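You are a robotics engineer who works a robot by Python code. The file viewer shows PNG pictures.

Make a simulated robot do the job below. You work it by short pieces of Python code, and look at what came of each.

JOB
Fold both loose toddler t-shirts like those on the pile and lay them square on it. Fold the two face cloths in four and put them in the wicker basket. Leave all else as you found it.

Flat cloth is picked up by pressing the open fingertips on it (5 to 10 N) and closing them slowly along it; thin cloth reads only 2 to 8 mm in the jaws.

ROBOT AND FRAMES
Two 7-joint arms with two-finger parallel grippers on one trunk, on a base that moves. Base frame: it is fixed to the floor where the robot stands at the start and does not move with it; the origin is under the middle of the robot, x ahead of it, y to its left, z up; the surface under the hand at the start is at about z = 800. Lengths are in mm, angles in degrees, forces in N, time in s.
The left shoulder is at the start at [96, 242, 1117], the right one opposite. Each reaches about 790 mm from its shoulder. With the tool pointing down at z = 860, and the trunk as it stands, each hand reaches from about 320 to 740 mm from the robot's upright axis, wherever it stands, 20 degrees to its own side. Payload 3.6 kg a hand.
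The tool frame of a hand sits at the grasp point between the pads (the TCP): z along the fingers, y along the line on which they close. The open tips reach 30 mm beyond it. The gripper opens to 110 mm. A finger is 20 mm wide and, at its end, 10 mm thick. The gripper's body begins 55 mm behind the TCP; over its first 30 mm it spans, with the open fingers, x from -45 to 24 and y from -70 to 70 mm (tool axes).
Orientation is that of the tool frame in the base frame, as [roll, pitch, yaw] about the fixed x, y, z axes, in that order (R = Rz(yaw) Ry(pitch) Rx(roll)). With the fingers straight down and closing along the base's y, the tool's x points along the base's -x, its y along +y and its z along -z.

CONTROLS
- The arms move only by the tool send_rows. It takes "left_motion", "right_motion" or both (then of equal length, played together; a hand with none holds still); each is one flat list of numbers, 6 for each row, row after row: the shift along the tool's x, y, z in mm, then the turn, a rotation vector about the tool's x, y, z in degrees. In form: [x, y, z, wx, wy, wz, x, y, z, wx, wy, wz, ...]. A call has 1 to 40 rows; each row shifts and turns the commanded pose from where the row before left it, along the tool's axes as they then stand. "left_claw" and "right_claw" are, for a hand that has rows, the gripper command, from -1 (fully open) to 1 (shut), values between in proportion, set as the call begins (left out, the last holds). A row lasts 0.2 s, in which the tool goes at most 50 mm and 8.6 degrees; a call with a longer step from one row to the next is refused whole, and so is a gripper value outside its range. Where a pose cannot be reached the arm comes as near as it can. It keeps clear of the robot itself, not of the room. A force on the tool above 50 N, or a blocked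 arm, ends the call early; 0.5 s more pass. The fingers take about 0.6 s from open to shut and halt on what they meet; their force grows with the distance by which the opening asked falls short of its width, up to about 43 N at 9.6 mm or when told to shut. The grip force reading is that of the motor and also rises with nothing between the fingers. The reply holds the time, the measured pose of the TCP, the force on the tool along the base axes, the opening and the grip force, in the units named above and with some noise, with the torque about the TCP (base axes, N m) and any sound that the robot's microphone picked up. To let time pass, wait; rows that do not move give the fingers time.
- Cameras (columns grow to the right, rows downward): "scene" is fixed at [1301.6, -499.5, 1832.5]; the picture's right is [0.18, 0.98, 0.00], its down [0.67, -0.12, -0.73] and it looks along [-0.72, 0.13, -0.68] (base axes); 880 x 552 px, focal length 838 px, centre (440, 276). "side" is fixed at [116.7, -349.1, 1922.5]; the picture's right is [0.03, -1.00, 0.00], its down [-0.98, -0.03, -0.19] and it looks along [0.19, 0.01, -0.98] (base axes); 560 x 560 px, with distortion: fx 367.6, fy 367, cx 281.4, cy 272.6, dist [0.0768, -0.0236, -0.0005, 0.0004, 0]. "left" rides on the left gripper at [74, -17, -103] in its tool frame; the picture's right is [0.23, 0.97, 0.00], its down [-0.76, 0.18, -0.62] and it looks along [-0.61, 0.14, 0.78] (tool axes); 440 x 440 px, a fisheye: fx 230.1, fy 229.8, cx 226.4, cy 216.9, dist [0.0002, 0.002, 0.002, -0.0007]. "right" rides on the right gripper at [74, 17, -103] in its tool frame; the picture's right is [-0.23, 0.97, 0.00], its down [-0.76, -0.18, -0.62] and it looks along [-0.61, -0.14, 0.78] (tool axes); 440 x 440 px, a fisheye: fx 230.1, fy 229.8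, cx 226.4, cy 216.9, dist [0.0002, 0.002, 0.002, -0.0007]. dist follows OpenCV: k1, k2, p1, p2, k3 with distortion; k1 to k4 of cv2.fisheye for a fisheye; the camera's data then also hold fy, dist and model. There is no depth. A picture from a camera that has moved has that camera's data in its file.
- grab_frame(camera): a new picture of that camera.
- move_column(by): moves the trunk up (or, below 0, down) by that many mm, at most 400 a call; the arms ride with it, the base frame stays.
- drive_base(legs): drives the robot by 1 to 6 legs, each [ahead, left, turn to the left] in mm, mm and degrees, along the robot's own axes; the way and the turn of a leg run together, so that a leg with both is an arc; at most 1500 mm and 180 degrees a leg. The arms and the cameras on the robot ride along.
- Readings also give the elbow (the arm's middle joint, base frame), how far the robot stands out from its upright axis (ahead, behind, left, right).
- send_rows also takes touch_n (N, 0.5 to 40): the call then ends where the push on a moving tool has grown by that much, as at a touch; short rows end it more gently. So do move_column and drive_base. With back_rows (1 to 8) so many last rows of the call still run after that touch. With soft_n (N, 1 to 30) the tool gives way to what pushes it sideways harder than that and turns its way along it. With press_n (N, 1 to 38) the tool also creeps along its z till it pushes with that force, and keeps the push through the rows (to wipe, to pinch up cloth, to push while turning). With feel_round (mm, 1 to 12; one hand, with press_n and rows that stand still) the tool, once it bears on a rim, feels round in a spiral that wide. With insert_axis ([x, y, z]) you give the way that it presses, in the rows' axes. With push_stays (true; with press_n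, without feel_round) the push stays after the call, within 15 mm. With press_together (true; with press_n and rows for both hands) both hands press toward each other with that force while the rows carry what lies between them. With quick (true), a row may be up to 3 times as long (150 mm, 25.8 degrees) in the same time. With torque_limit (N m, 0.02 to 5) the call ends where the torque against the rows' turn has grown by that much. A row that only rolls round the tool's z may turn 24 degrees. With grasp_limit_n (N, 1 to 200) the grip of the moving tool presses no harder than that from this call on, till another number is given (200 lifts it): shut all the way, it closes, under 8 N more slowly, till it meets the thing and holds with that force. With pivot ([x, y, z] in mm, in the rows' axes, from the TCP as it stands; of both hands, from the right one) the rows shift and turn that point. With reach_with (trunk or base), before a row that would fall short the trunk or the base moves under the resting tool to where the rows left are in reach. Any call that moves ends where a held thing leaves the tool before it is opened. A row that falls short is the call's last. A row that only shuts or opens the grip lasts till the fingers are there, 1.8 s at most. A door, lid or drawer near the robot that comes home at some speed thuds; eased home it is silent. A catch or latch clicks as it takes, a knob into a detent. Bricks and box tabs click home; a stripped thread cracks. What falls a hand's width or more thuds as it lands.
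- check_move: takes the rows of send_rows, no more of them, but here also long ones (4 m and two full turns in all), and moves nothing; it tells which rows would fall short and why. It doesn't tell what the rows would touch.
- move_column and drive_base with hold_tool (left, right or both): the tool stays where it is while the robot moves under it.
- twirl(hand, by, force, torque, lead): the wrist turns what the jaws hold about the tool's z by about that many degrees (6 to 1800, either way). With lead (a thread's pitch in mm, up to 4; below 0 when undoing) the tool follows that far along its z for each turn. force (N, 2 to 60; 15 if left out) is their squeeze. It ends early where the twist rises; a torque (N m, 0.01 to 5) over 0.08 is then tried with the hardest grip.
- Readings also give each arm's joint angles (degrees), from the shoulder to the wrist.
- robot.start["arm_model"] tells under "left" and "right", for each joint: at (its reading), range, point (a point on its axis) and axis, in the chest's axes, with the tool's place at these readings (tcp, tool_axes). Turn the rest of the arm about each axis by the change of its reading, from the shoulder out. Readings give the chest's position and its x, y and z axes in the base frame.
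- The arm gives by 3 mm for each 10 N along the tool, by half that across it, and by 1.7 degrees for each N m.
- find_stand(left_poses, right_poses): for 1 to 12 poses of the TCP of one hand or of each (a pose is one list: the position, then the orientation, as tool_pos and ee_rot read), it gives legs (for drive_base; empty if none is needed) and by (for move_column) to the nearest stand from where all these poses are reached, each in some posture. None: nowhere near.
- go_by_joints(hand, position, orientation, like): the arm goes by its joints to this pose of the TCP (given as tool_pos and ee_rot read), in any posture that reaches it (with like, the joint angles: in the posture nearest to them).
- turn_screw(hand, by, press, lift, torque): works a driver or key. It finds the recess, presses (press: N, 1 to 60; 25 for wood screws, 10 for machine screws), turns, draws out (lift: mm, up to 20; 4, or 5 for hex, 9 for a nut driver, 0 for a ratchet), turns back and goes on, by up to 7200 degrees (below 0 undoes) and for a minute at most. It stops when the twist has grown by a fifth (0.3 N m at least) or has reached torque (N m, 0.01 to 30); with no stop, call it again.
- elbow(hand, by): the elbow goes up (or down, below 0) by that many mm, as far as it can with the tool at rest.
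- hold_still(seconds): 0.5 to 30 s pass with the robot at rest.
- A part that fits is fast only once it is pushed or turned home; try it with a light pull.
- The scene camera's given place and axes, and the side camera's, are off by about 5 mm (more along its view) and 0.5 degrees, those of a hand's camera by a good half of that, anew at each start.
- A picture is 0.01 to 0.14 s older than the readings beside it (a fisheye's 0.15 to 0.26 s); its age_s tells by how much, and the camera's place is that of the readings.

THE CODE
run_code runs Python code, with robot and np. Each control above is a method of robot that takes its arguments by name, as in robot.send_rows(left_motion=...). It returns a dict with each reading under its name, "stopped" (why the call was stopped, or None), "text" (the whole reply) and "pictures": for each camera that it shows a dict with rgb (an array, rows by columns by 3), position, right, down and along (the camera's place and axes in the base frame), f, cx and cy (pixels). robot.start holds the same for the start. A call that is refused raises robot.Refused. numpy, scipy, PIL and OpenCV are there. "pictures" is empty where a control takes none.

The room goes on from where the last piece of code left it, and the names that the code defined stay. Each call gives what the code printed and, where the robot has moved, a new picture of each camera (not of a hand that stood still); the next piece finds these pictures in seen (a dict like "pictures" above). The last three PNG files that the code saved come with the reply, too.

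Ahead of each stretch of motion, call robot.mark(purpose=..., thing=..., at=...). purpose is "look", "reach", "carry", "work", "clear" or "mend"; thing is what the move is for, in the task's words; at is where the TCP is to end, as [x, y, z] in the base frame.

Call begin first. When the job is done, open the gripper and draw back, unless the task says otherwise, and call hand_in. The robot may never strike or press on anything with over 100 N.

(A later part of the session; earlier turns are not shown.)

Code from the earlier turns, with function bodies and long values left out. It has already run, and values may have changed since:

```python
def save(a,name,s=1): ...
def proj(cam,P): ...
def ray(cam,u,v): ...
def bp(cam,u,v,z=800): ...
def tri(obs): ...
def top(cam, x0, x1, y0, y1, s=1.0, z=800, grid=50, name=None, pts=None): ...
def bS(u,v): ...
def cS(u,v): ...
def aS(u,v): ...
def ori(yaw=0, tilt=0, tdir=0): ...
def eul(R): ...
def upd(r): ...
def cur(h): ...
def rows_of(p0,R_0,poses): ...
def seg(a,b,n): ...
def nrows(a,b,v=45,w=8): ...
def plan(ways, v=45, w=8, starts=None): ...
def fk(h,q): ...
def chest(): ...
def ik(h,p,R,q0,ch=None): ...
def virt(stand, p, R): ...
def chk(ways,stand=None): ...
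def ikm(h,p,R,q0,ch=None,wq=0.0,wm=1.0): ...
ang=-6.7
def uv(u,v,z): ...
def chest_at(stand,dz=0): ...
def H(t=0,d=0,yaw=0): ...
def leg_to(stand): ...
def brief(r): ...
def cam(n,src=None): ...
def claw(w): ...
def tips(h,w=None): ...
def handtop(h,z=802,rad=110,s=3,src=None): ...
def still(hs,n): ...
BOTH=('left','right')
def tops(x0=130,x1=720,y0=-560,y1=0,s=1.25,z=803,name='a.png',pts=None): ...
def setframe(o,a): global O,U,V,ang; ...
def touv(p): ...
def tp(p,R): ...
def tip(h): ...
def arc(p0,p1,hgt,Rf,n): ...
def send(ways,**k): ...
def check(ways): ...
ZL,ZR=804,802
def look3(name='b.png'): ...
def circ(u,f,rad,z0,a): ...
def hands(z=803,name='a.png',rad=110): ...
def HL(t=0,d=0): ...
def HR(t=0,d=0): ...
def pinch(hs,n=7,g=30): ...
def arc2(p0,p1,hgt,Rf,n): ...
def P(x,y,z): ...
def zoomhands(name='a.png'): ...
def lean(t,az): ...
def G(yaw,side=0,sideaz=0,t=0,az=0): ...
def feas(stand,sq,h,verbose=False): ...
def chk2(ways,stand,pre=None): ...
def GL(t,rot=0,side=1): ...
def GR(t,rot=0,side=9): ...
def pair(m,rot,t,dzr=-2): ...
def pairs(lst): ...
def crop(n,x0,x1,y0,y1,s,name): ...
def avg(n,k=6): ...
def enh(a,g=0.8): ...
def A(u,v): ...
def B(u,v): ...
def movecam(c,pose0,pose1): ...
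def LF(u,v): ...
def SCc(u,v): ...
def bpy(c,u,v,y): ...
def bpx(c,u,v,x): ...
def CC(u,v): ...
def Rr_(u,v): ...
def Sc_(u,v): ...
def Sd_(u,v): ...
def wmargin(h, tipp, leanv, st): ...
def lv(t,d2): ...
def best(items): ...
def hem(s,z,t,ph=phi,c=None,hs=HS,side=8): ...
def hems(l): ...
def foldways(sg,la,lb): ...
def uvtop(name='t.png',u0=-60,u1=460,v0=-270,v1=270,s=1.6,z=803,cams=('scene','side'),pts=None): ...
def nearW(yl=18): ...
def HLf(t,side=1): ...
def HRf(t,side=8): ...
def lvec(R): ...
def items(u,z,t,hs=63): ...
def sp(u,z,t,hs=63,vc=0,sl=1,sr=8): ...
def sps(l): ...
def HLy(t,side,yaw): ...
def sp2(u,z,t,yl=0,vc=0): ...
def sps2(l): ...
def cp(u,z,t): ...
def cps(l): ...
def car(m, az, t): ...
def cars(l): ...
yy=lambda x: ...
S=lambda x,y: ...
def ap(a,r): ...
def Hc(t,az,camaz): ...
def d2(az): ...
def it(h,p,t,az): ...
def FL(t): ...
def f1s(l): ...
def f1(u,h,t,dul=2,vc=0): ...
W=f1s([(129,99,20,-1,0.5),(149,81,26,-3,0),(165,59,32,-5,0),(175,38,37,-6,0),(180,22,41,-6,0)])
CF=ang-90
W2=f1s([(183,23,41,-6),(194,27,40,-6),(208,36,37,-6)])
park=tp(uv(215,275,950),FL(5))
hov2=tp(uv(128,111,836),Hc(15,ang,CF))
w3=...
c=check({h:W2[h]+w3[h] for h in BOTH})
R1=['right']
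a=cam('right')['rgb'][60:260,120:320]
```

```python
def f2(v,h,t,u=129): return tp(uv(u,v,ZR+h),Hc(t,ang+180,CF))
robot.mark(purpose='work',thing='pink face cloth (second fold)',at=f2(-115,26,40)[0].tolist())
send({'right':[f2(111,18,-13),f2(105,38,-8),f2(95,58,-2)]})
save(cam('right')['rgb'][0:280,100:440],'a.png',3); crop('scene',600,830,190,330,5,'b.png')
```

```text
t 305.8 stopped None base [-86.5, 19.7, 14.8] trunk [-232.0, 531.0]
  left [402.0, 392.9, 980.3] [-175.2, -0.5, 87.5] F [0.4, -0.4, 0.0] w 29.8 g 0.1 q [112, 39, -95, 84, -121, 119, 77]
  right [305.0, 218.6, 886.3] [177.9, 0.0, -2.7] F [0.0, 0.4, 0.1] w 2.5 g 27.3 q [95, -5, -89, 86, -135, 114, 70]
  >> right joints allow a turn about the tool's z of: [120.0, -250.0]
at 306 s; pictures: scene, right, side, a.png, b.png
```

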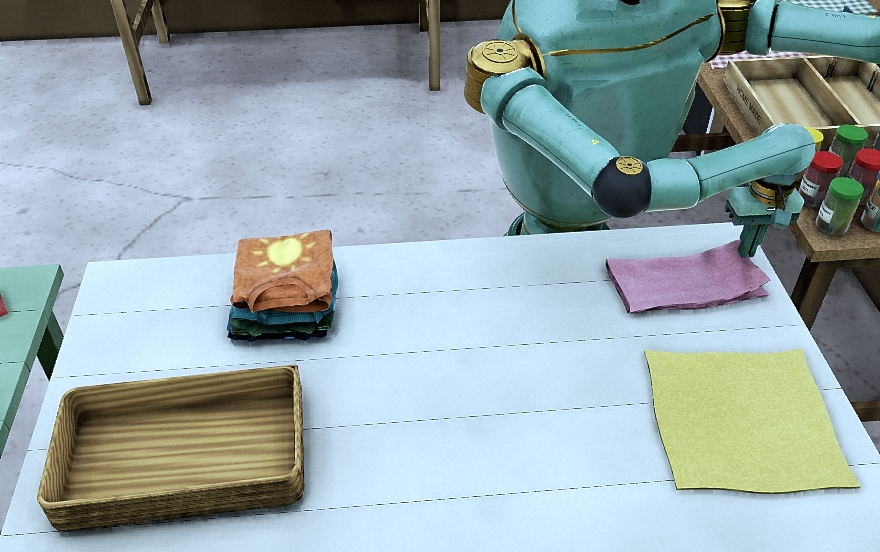

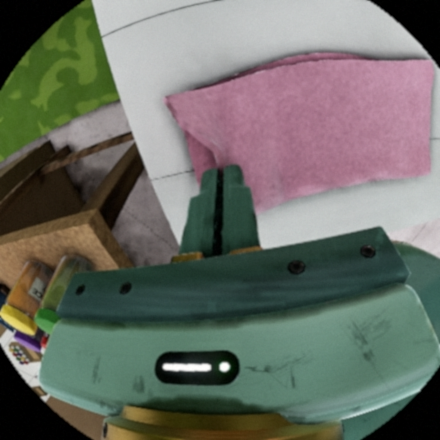

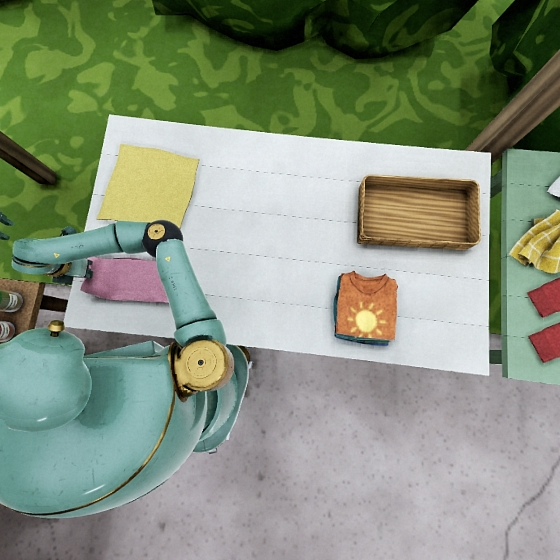

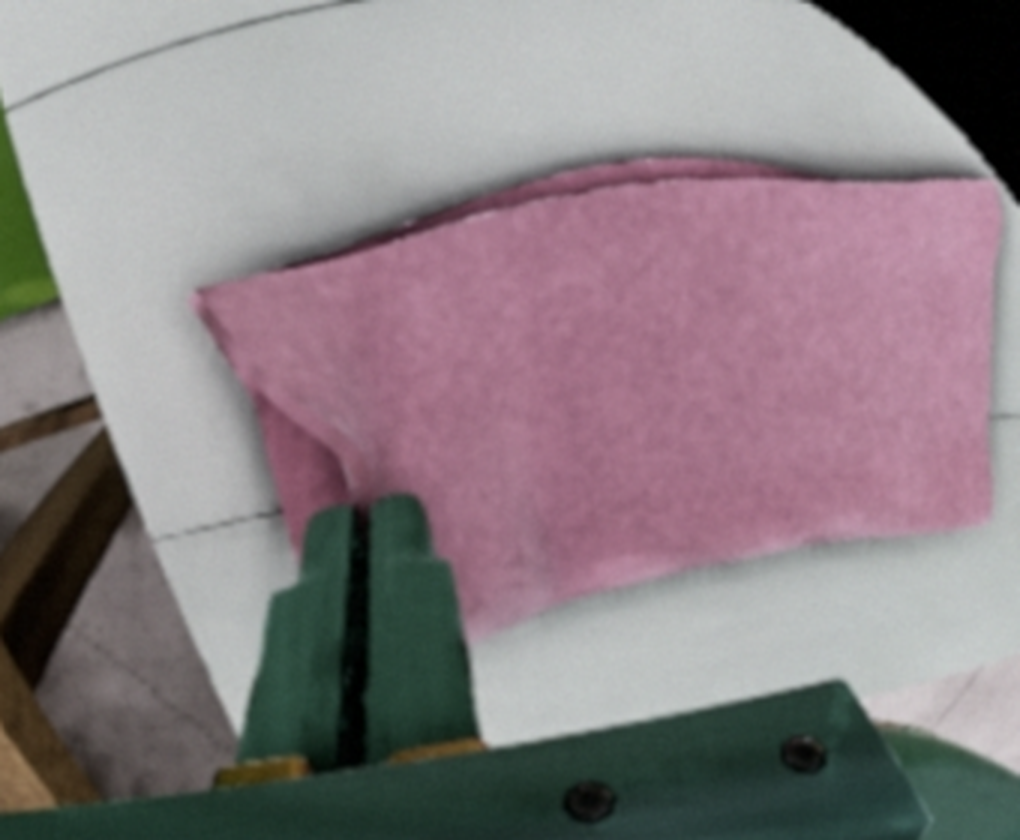

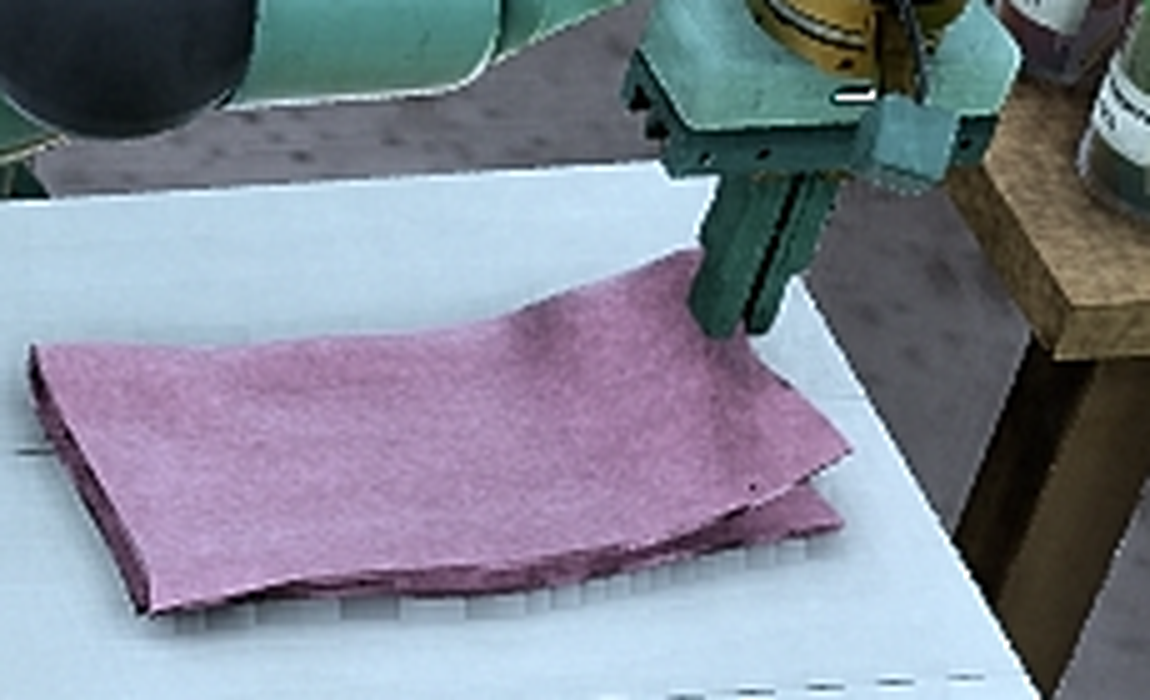

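```python
robot.mark(purpose='mend',thing='pink face cloth (only one layer caught)',at=f2(105,6,-2)[0].tolist())
send({'right':[f2(104,38,-3),f2(110,20,-3),f2(112,14,-3)]})
send({'right':[f2(111,15,-3,130),f2(109,16,-3,132)]},right_claw=claw(32))
save(cam('right')['rgb'][40:260,130:350],'a.png',4); crop('scene',680,830,190,330,6,'b.png'); uvtop('t.png',60,220,40,170,5,806,cams=('right',),pts=tips('right'))
```

```text
t 306.8 stopped None base [-86.5, 19.7, 14.8] trunk [-232.0, 531.0]
  left [401.9, 393.1, 980.3] [-175.2, -0.5, 87.5] F [0.3, 0.1, -0.1] w 29.8 g 0.0 q [112, 39, -95, 84, -121, 119, 77]
  right [306.3, 236.4, 846.6] [177.3, 0.2, -2.2] F [-0.1, 0.2, 0.1] w 2.5 g 27.5 q [91, -9, -92, 79, -136, 110, 69]
  >> right joints allow a turn about the tool's z of: [110.0, -250.0]
t 307.4 stopped None base [-86.5, 19.7, 14.8] trunk [-232.0, 531.0]
  left [402.0, 392.9, 980.3] [-175.2, -0.5, 87.5] F [0.0, -0.3, 0.1] w 29.8 g 0.1 q [112, 39, -95, 84, -121, 119, 77]
  right [309.1, 233.0, 848.2] [177.2, -0.3, -2.7] F [-0.3, 0.6, 0.3] w 31.6 g 0.1 q [91, -8, -92, 79, -136, 110, 70]
  >> right joints allow a turn about the tool's z of: [110.0, -250.0]
at 307 s; pictures: scene, right, side, a.png, b.png, t.png
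```

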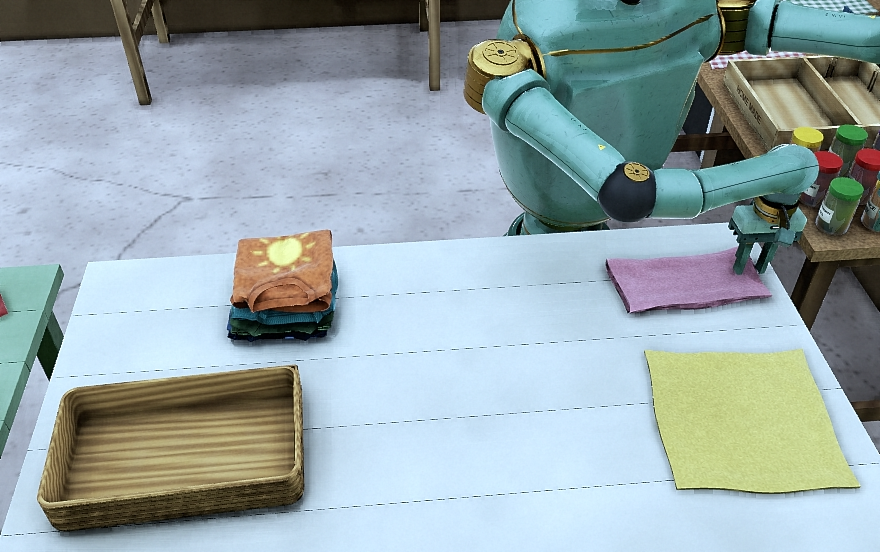

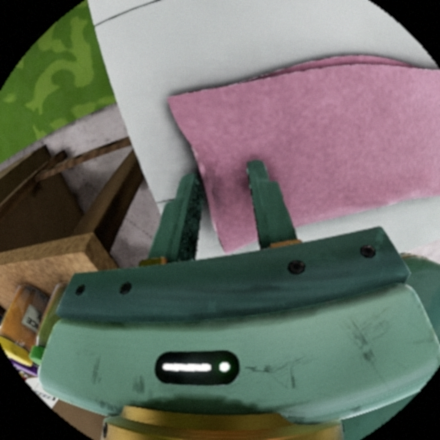

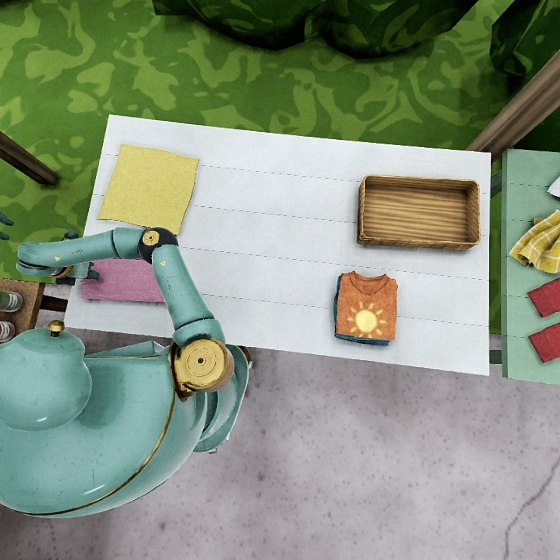

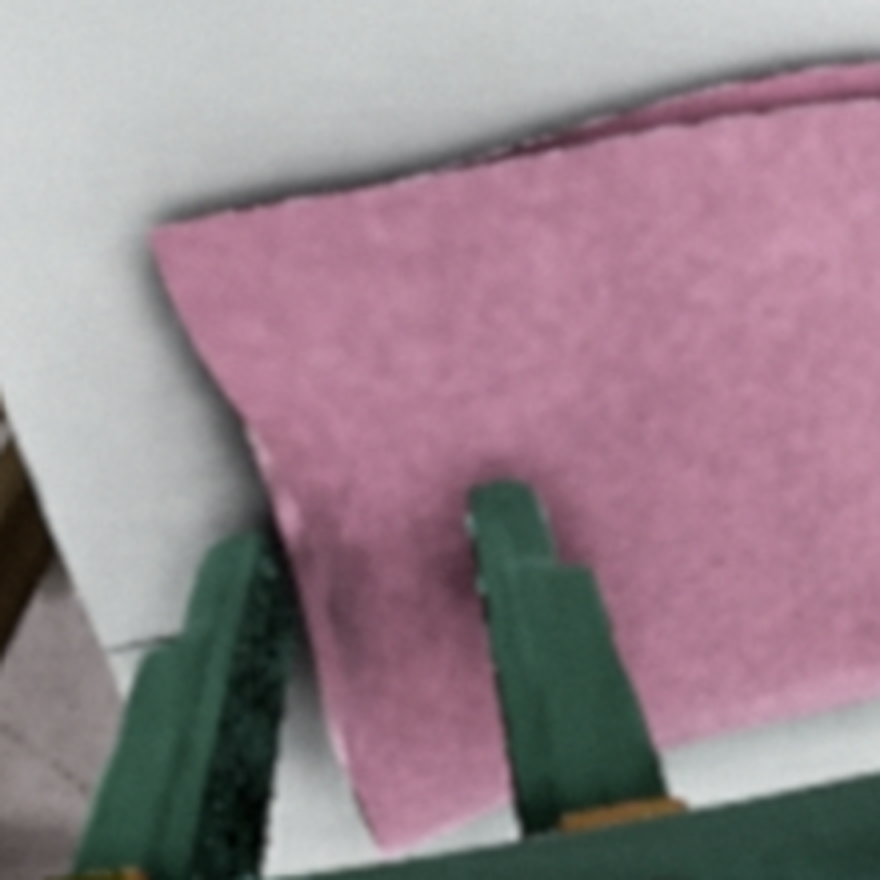

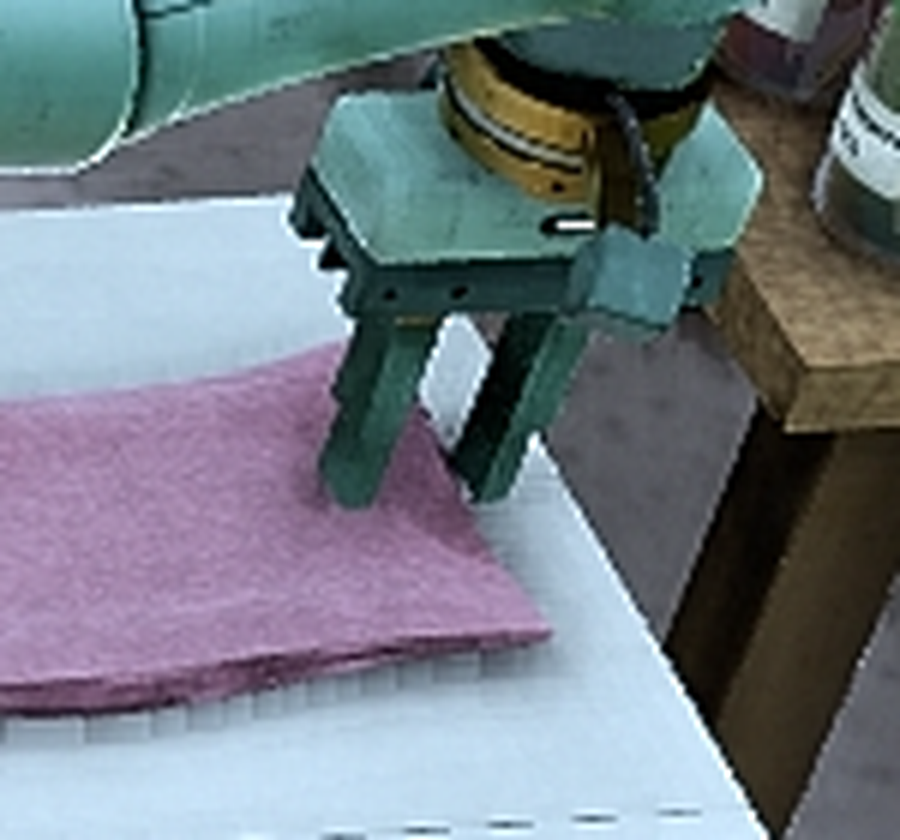

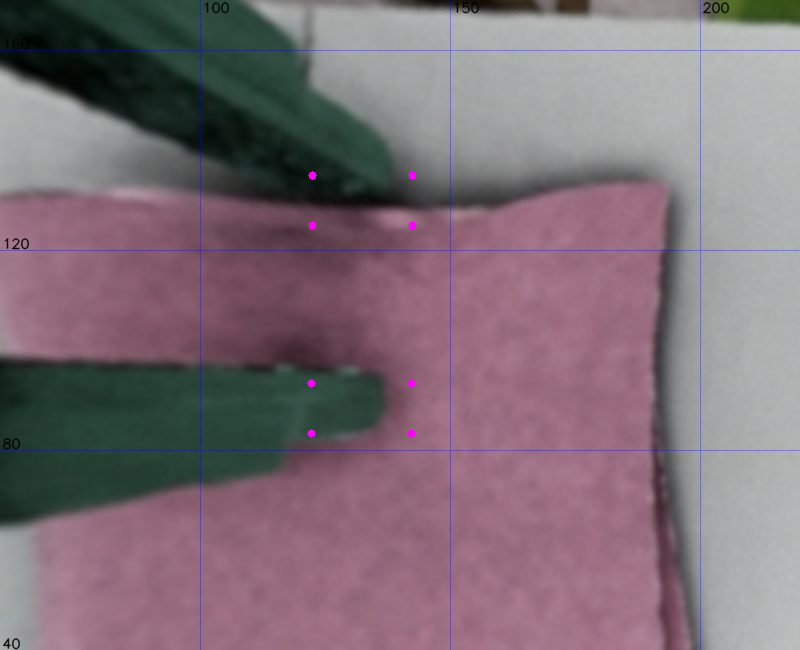

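```python
send({'right':[f2(102,18,-2,134),f2(99,14,-1.5,135),f2(99,8,-1,135)]})
brief(robot.send_rows(**still(R1,3),press_n=8))
print(touv(tip('right')),tip('right')[2])
a=cam('right')['rgb'][60:260,120:320]
brief(robot.send_rows(**still(R1,5),press_n=8,grasp_limit_n=30,right_claw=1))
print(touv(tip('right')),tip('right')[2])
save(np.hstack([a,cam('right')['rgb'][60:260,120:320]]),'a.png',3.4); crop('scene',680,830,190,330,6,'b.png'); uvtop('t.png',0,260,-170,170,2.6,808)
```

```text
t 308.3 stopped None base [-86.5, 19.7, 14.8] trunk [-232.0, 531.0]
  left [402.0, 392.8, 980.3] [-175.2, -0.5, 87.5] F [0.3, -0.5, -0.4] w 29.8 g 0.0 q [112, 39, -95, 84, -121, 119, 77]
  right [310.8, 221.8, 839.7] [178.8, 0.0, -2.7] F [-0.3, 0.3, 0.8] w 31.6 g 0.1 q [90, -5, -92, 83, -137, 108, 71]
  >> right joints allow a turn about the tool's z of: [110.0, -250.0]
t 309.2 stopped None base [-86.5, 19.7, 14.8] trunk [-232.0, 531.0]
  left [401.8, 392.8, 980.4] [-175.2, -0.5, 87.5] F [0.0, -0.4, -0.1] w 29.8 g 0.1 q [112, 39, -95, 84, -121, 119, 77]
  right [310.8, 222.1, 835.7] [178.7, 0.0, -2.7] F [1.4, -0.5, 6.8] w 31.6 g 0.6 q [89, -5, -92, 83, -137, 108, 71]
  >> right joints allow a turn about the tool's z of: [110.0, -250.0]
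(np.float64(134.4099514926482), np.float64(99.11940911421114)) 805.7077217203191
t 311.3 stopped None base [-86.5, 19.7, 14.8] trunk [-232.0, 531.0]
  left [401.7, 392.6, 980.5] [-175.2, -0.5, 87.5] F [0.2, -0.4, -0.4] w 29.8 g 0.0 q [112, 39, -95, 84, -121, 119, 77]
  right [310.7, 221.3, 835.7] [178.8, -0.2, -2.9] F [1.2, -1.7, 8.8] w 4.7 g 26.9 q [89, -5, -92, 83, -137, 108, 72]
  >> right joints allow a turn about the tool's z of: [110.0, -250.0]
(np.float64(134.44893825956163), np.float64(98.36750315832663)) 805.7067622259365
at 311 s; pictures: scene, right, side, a.png, b.png, t.png
```

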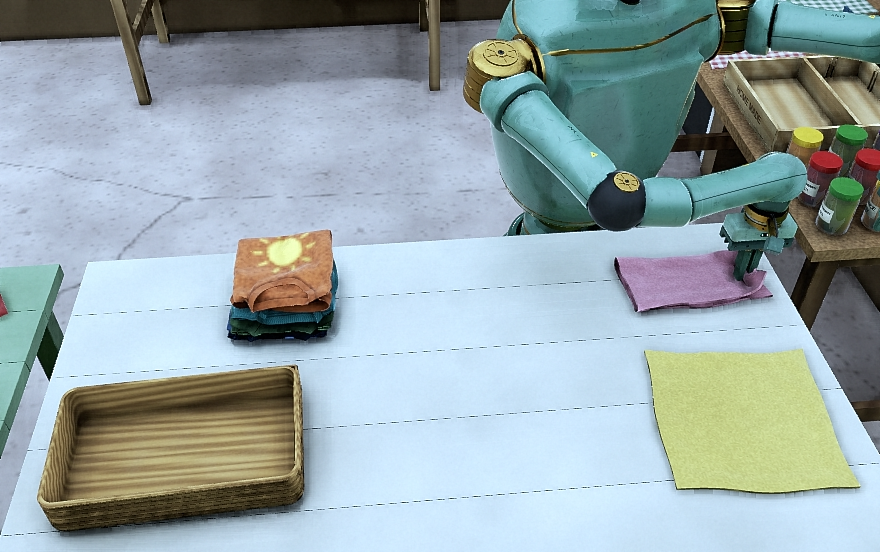

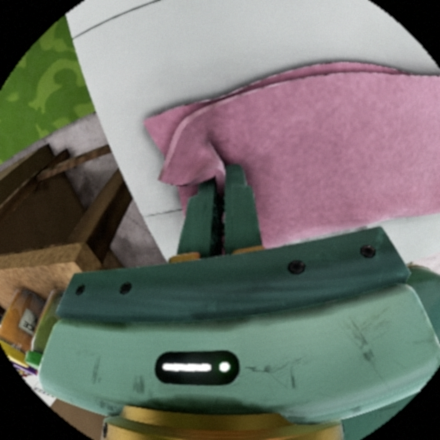

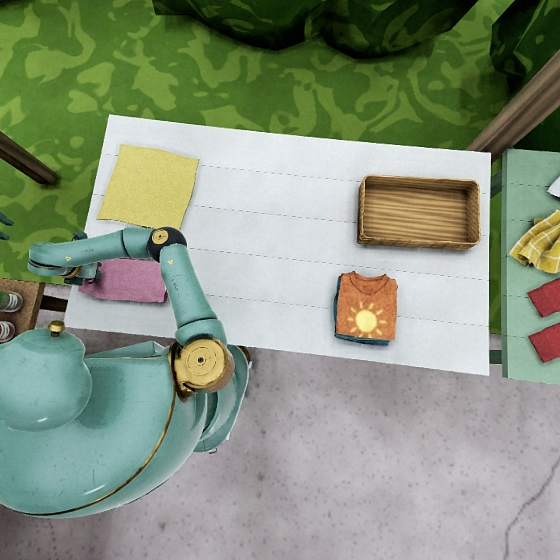

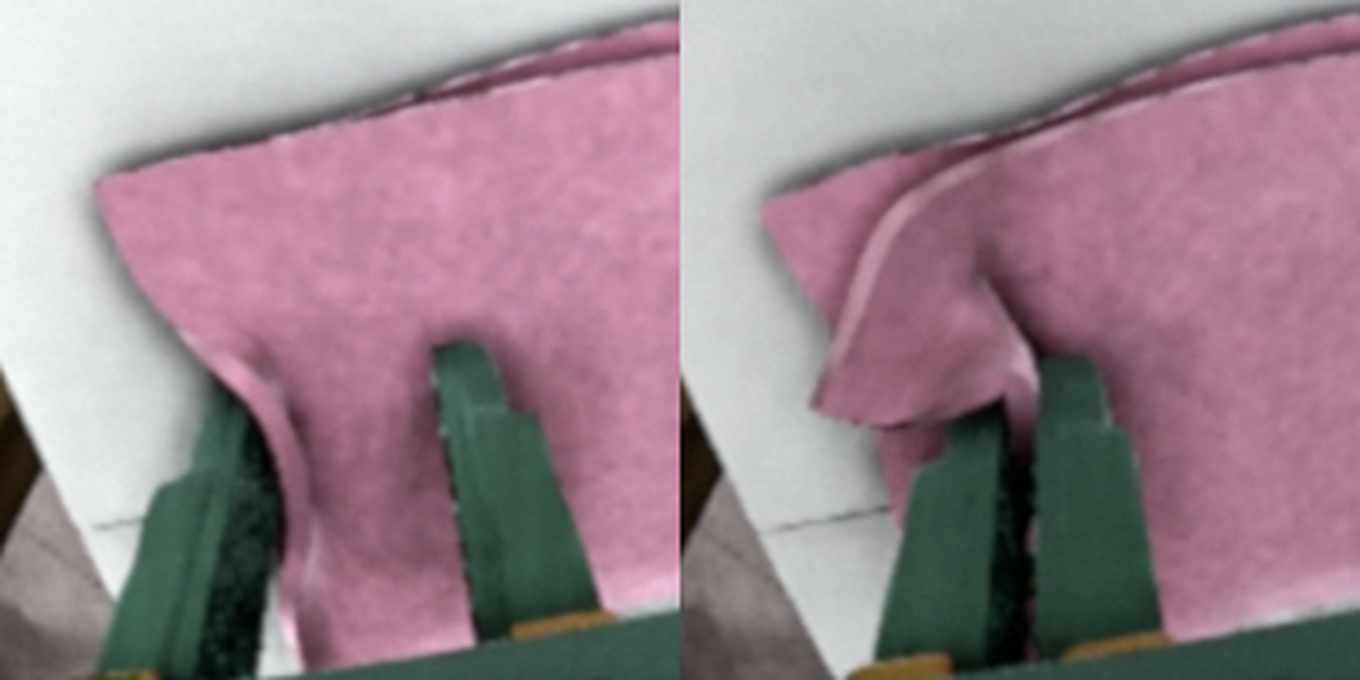

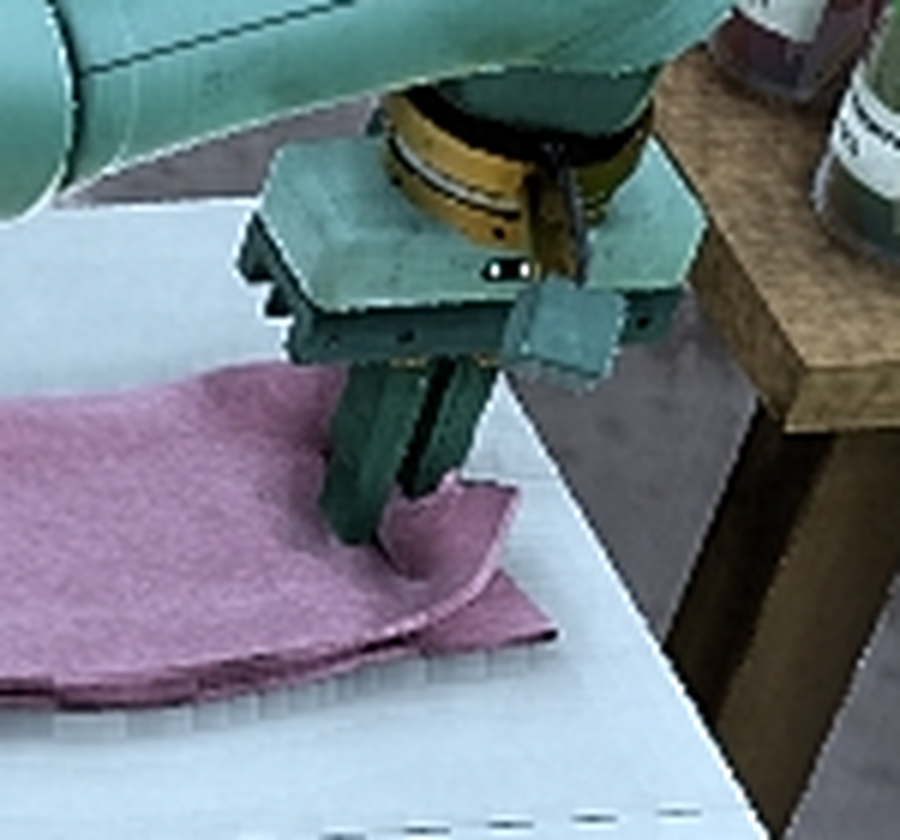

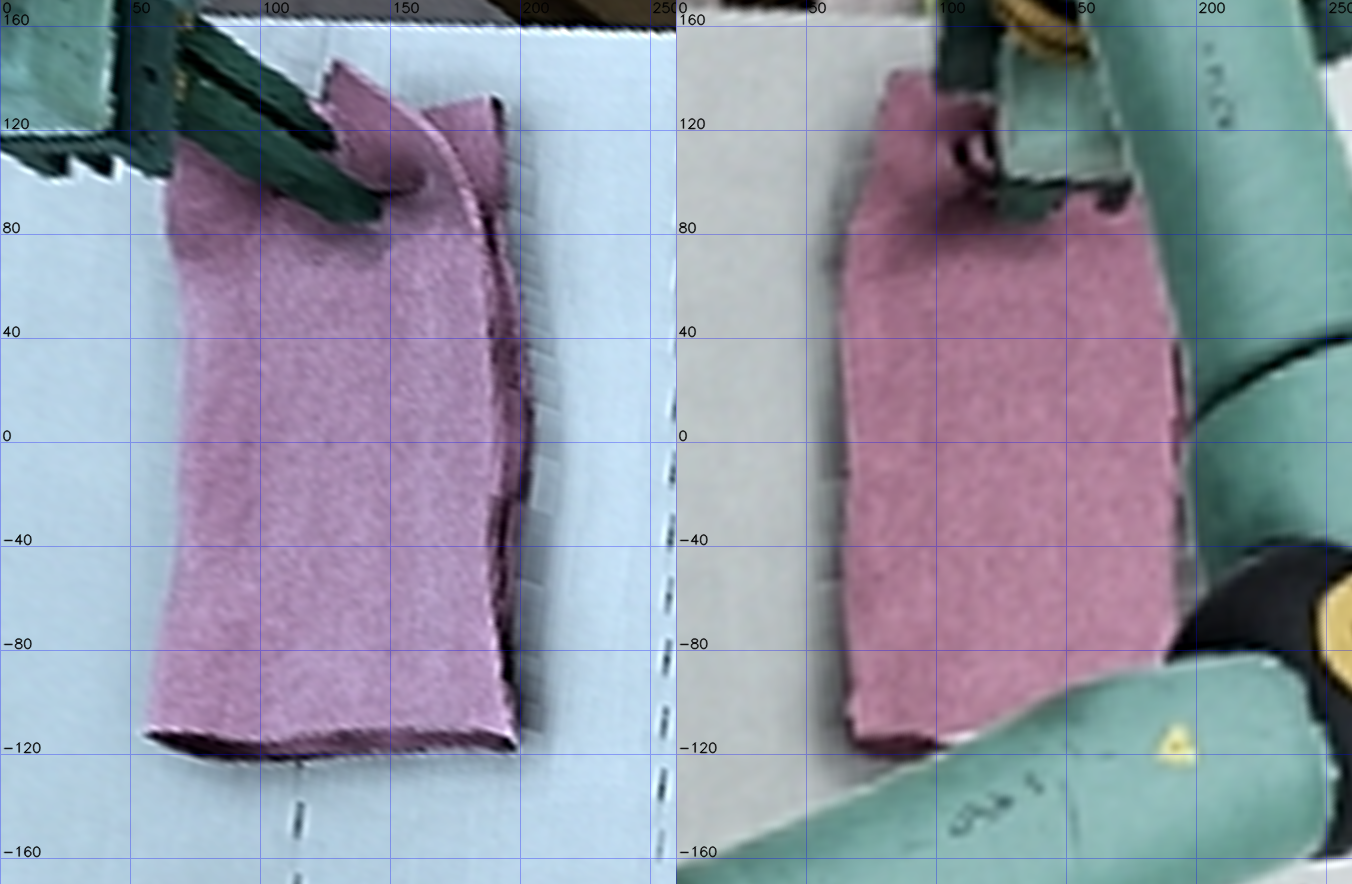

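```python
robot.mark(purpose='work',thing='pink face cloth (second fold)',at=f2(-100,26,40)[0].tolist())
send({'right':[f2(98,18,0,134),f2(94,38,2,134),f2(86,58,5,134)]})
save(cam('right')['rgb'][0:280,100:440],'a.png',3); crop('scene',600,830,190,330,5,'b.png')
```

```text
t 312.4 stopped None base [-86.5, 19.7, 14.8] trunk [-232.0, 531.0]
  left [401.9, 393.1, 980.3] [-175.2, -0.4, 87.5] F [-0.1, -0.5, -0.1] w 29.8 g 0.1 q [112, 39, -95, 84, -121, 119, 77]
  right [310.2, 206.3, 887.6] [-175.1, 0.2, -2.5] F [-0.7, 0.5, 0.0] w 4.3 g 26.0 q [92, 2, -86, 94, -136, 108, 74]
  >> right joints allow a turn about the tool's z of: [110.0, -260.0]
at 312 s; pictures: scene, right, side, a.png, b.png
```

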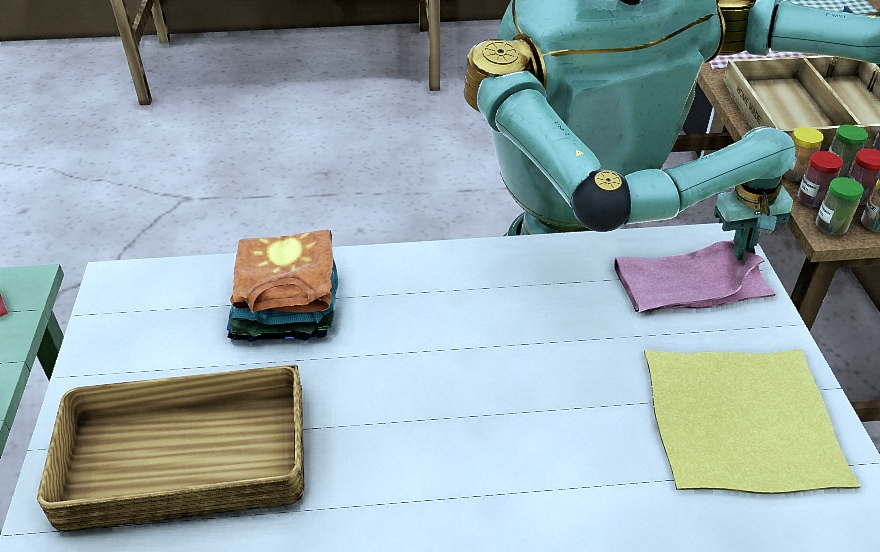

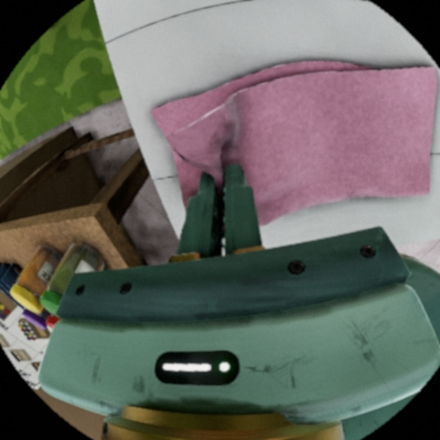

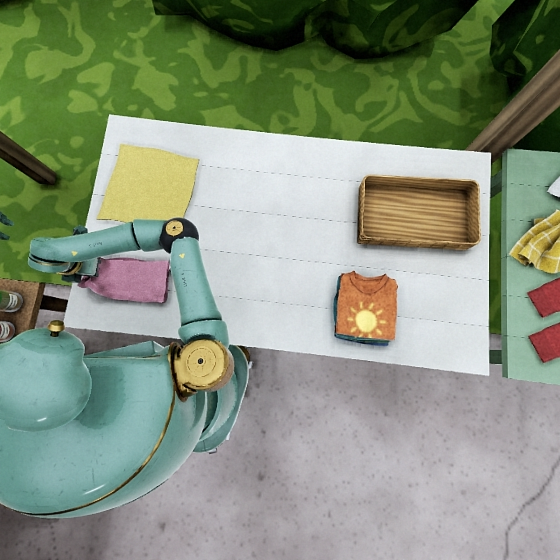

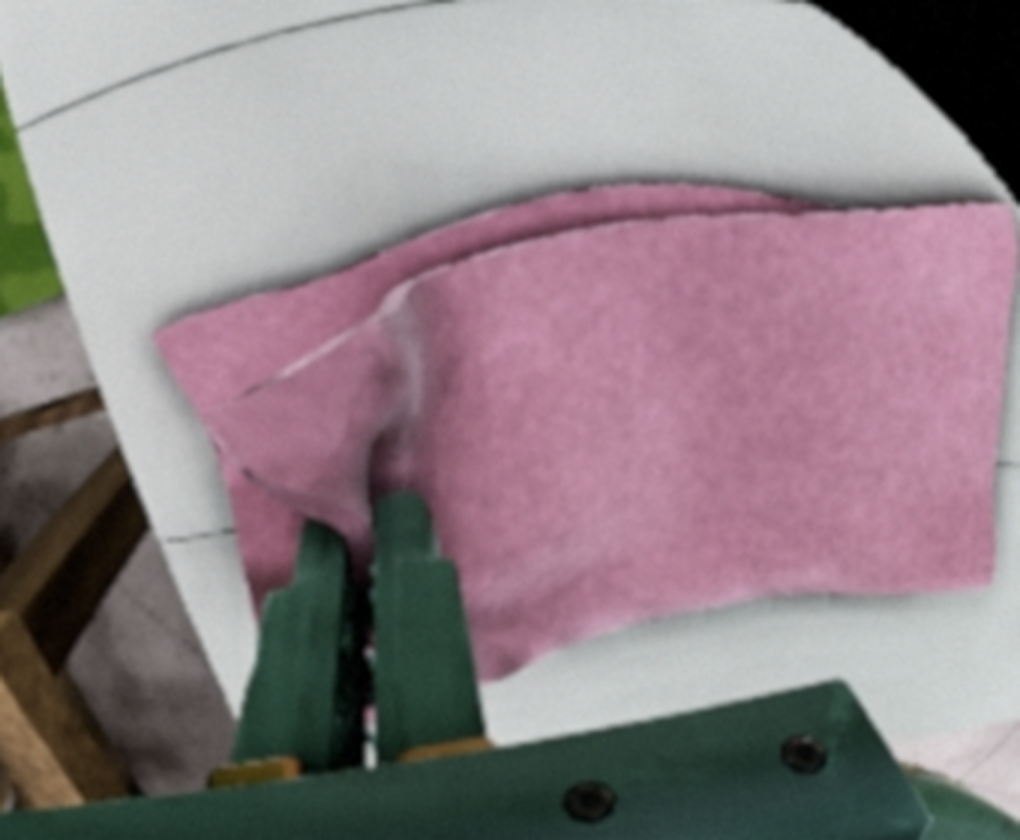

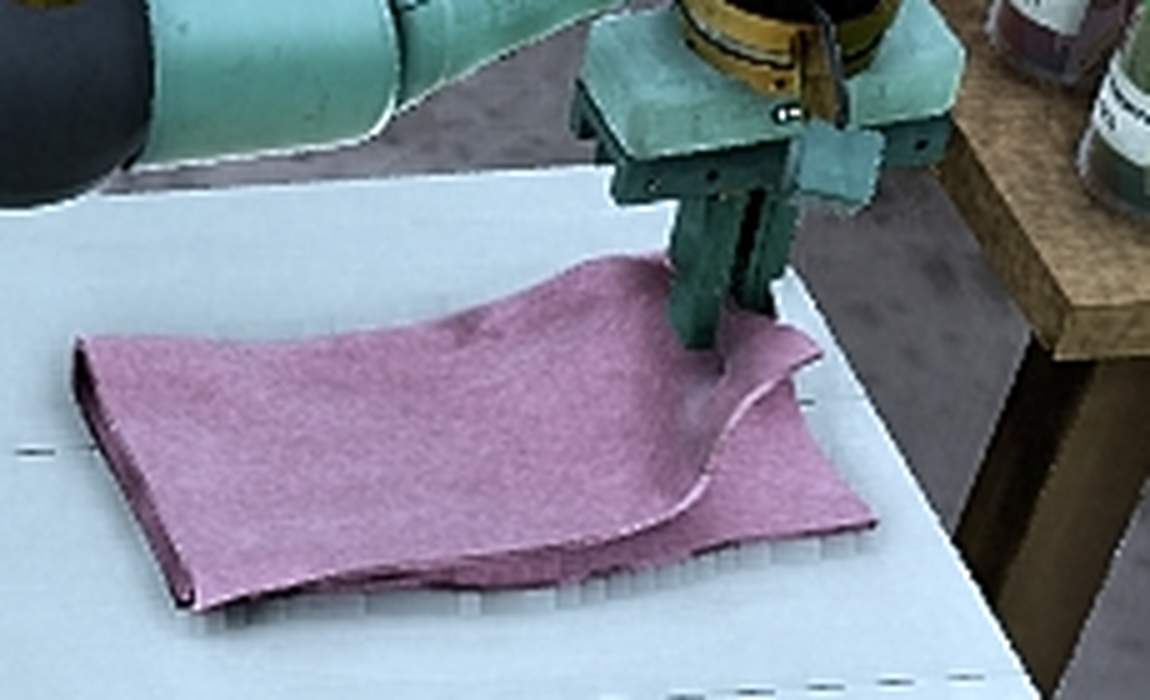

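```python
robot.mark(purpose='mend',thing='pink face cloth (only one layer caught)',at=f2(112,6,0,134)[0].tolist())
send({'right':[f2(96,40,0,134),f2(104,24,-3,134),f2(108,18,-4,134)]})
send({'right':[f2(112,19,-4,134),f2(120,25,-3,134),f2(122,36,-1,134),f2(116,36,0,134)]},right_claw=claw(42))
save(cam('right')['rgb'][40:260,130:350],'a.png',4); crop('scene',600,830,190,330,5,'b.png'); uvtop('t.png',50,220,20,180,5,806,cams=('right',),pts=tips('right'))
```

```text
t 313.3 stopped None base [-86.5, 19.7, 14.8] trunk [-232.0, 531.0]
  left [402.0, 393.0, 980.3] [-175.2, -0.5, 87.5] F [0.2, -0.7, -0.1] w 29.8 g 0.0 q [112, 39, -95, 84, -121, 119, 77]
  right [311.0, 232.1, 849.7] [176.2, 0.2, -2.6] F [0.0, 0.4, 0.2] w 4.3 g 26.3 q [92, -8, -92, 78, -134, 110, 69]
  >> right joints allow a turn about the tool's z of: [120.0, -250.0]
t 314.6 stopped None base [-86.5, 19.7, 14.8] trunk [-232.0, 531.0]
  left [402.0, 393.0, 980.2] [-175.2, -0.5, 87.5] F [0.5, -0.2, 0.0] w 29.8 g 0.0 q [112, 39, -95, 84, -121, 119, 77]
  right [310.6, 238.5, 867.8] [180.0, -0.2, -2.7] F [-0.1, 0.3, 0.2] w 42.2 g 0.1 q [93, -7, -90, 81, -135, 109, 71]
  >> right joints allow a turn about the tool's z of: [110.0, -250.0]
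at 315 s; pictures: scene, right, side, a.png, b.png, t.png
```

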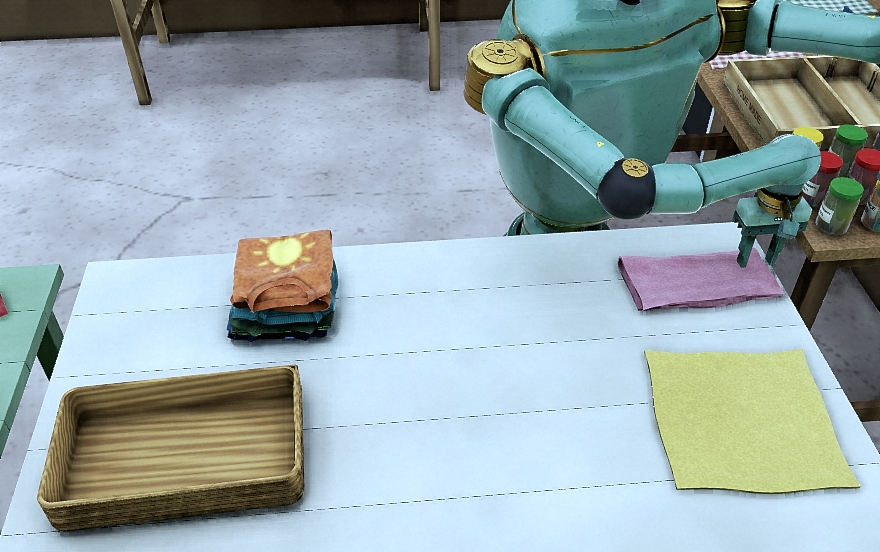

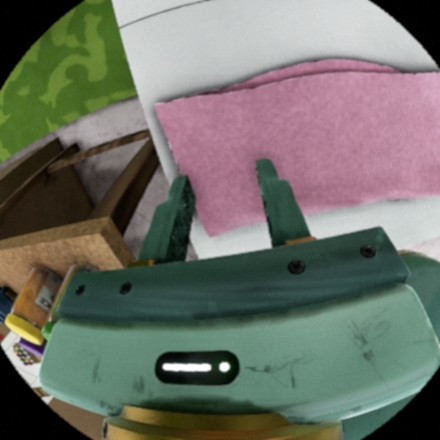

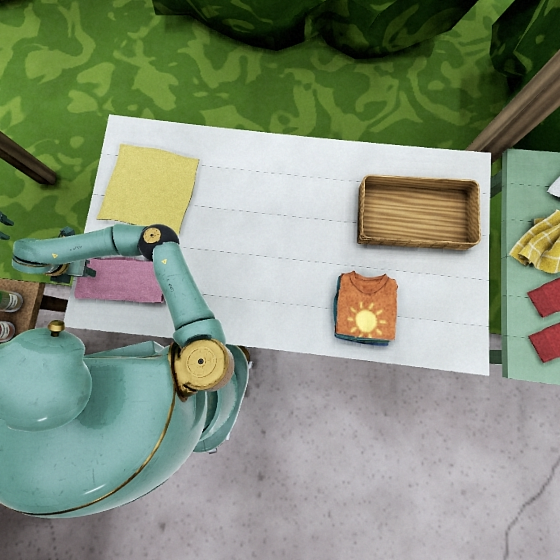

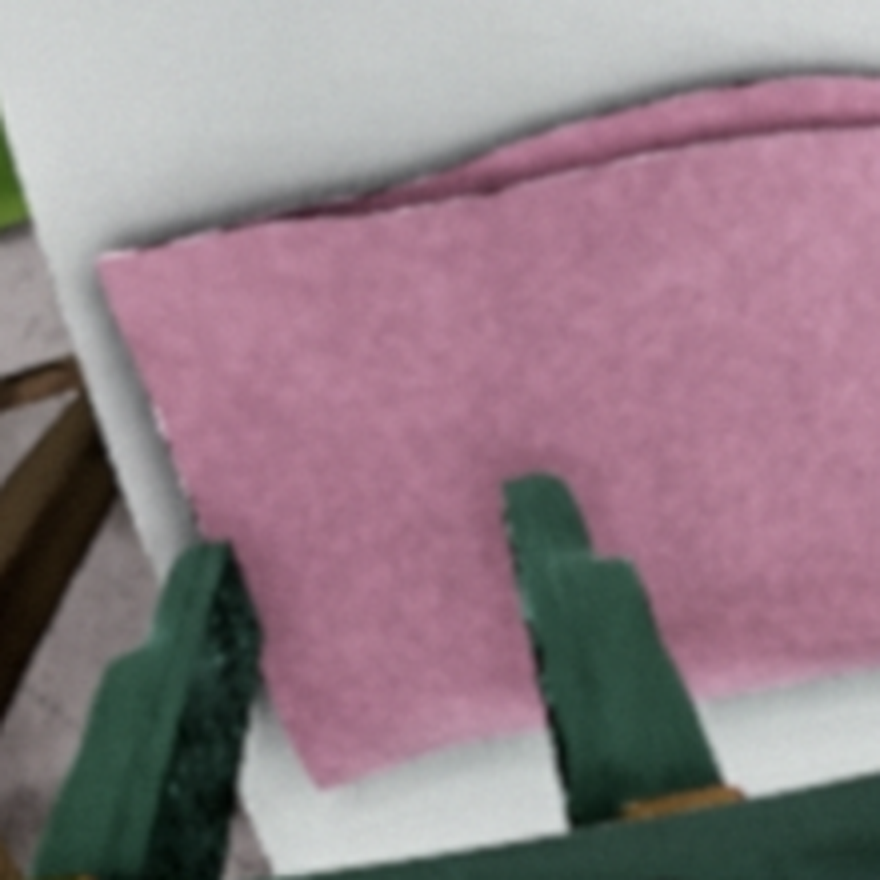

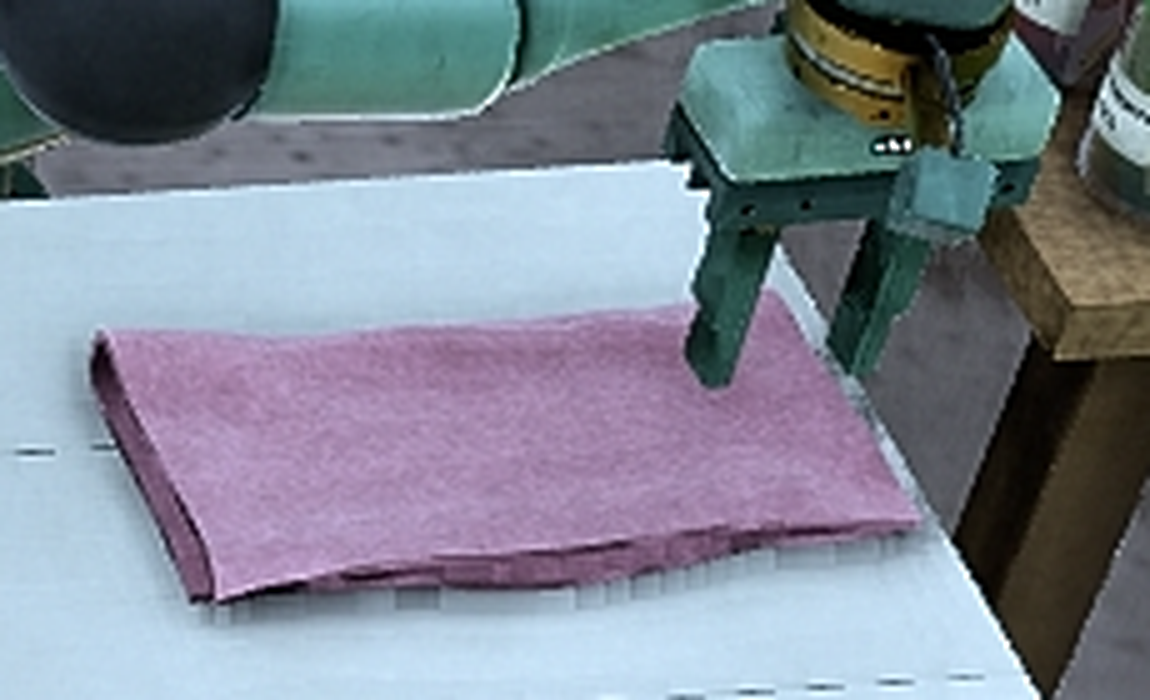

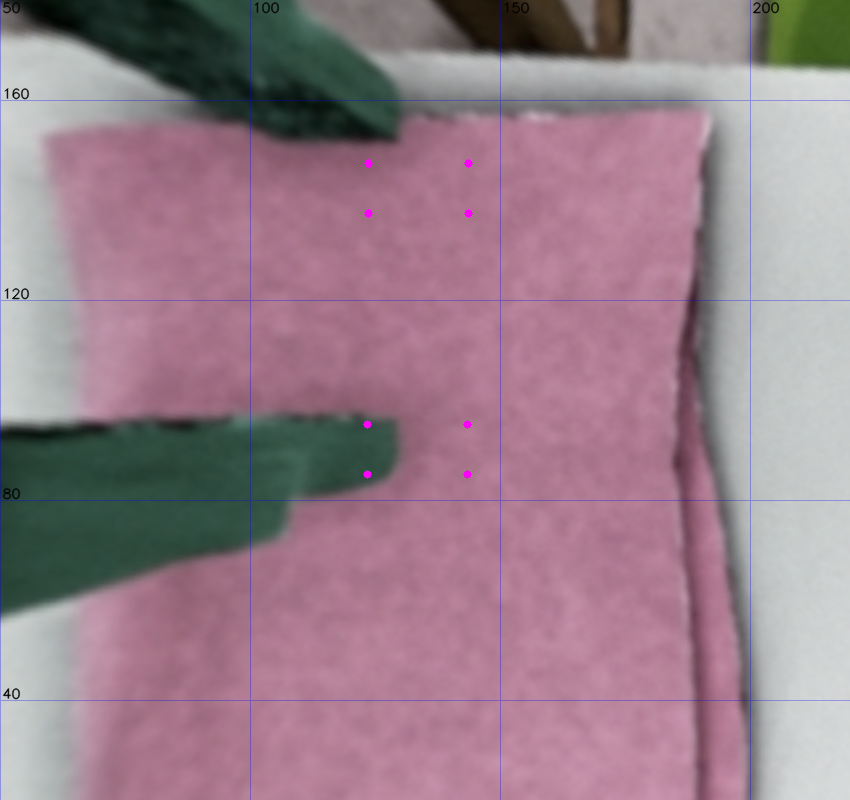

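```python
robot.mark(purpose='reach',thing='pink face cloth (left end of the strip)',at=f2(116,4,0,132)[0].tolist())
send({'right':[f2(116,20,0,132),f2(116,7,0,132)]})
brief(robot.send_rows(**still(R1,3),press_n=9))
print(touv(tip('right')),tip('right')[2])
a=cam('right')['rgb'][60:260,120:320]
brief(robot.send_rows(**still(R1,6),press_n=9,grasp_limit_n=30,right_claw=1))
print(touv(tip('right')),tip('right')[2])
save(np.hstack([a,cam('right')['rgb'][60:260,120:320]]),'a.png',3.4); crop('scene',680,830,190,330,6,'b.png'); uvtop('t.png',0,260,-170,170,2.6,808)
```

```text
t 315.3 stopped None base [-86.5, 19.7, 14.8] trunk [-232.0, 531.0]
  left [401.9, 392.9, 980.4] [-175.2, -0.5, 87.5] F [0.3, -0.3, 0.0] w 29.8 g 0.1 q [112, 39, -95, 84, -121, 119, 77]
  right [309.0, 238.6, 839.1] [179.8, -0.2, -2.7] F [-0.7, -0.1, 1.4] w 42.2 g 0.0 q [90, -7, -92, 80, -136, 106, 71]
  >> right joints allow a turn about the tool's z of: [110.0, -250.0]
t 316.2 stopped None base [-86.5, 19.7, 14.8] trunk [-232.0, 531.0]
  left [401.7, 392.8, 980.3] [-175.2, -0.5, 87.5] F [0.4, -0.4, -0.1] w 29.8 g 0.1 q [112, 39, -95, 84, -121, 119, 77]
  right [309.1, 238.1, 836.6] [179.9, -0.3, -2.7] F [-0.7, 0.9, 6.3] w 42.2 g 0.0 q [90, -7, -92, 80, -136, 106, 72]
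  >> right joints allow a turn about the tool's z of: [110.0, -250.0]
(np.float64(132.144068670661), np.float64(115.65380619648627)) 806.6004569245522
t 319.0 stopped None base [-86.5, 19.7, 14.8] trunk [-232.0, 531.0]
  left [401.5, 392.9, 980.5] [-175.2, -0.5, 87.5] F [0.5, -0.4, 0.2] w 29.8 g 0.0 q [112, 39, -95, 84, -121, 119, 77]
  right [309.4, 238.5, 836.8] [179.9, 0.1, -2.6] F [-0.4, 1.1, 8.5] w 5.3 g 27.4 q [90, -7, -92, 79, -136, 106, 71]
  >> right joints allow a turn about the tool's z of: [110.0, -250.0]
(np.float64(132.21626782379795), np.float64(116.06727739496114)) 806.8000913851331
at 319 s; pictures: scene, right, side, a.png, b.png, t.png
```

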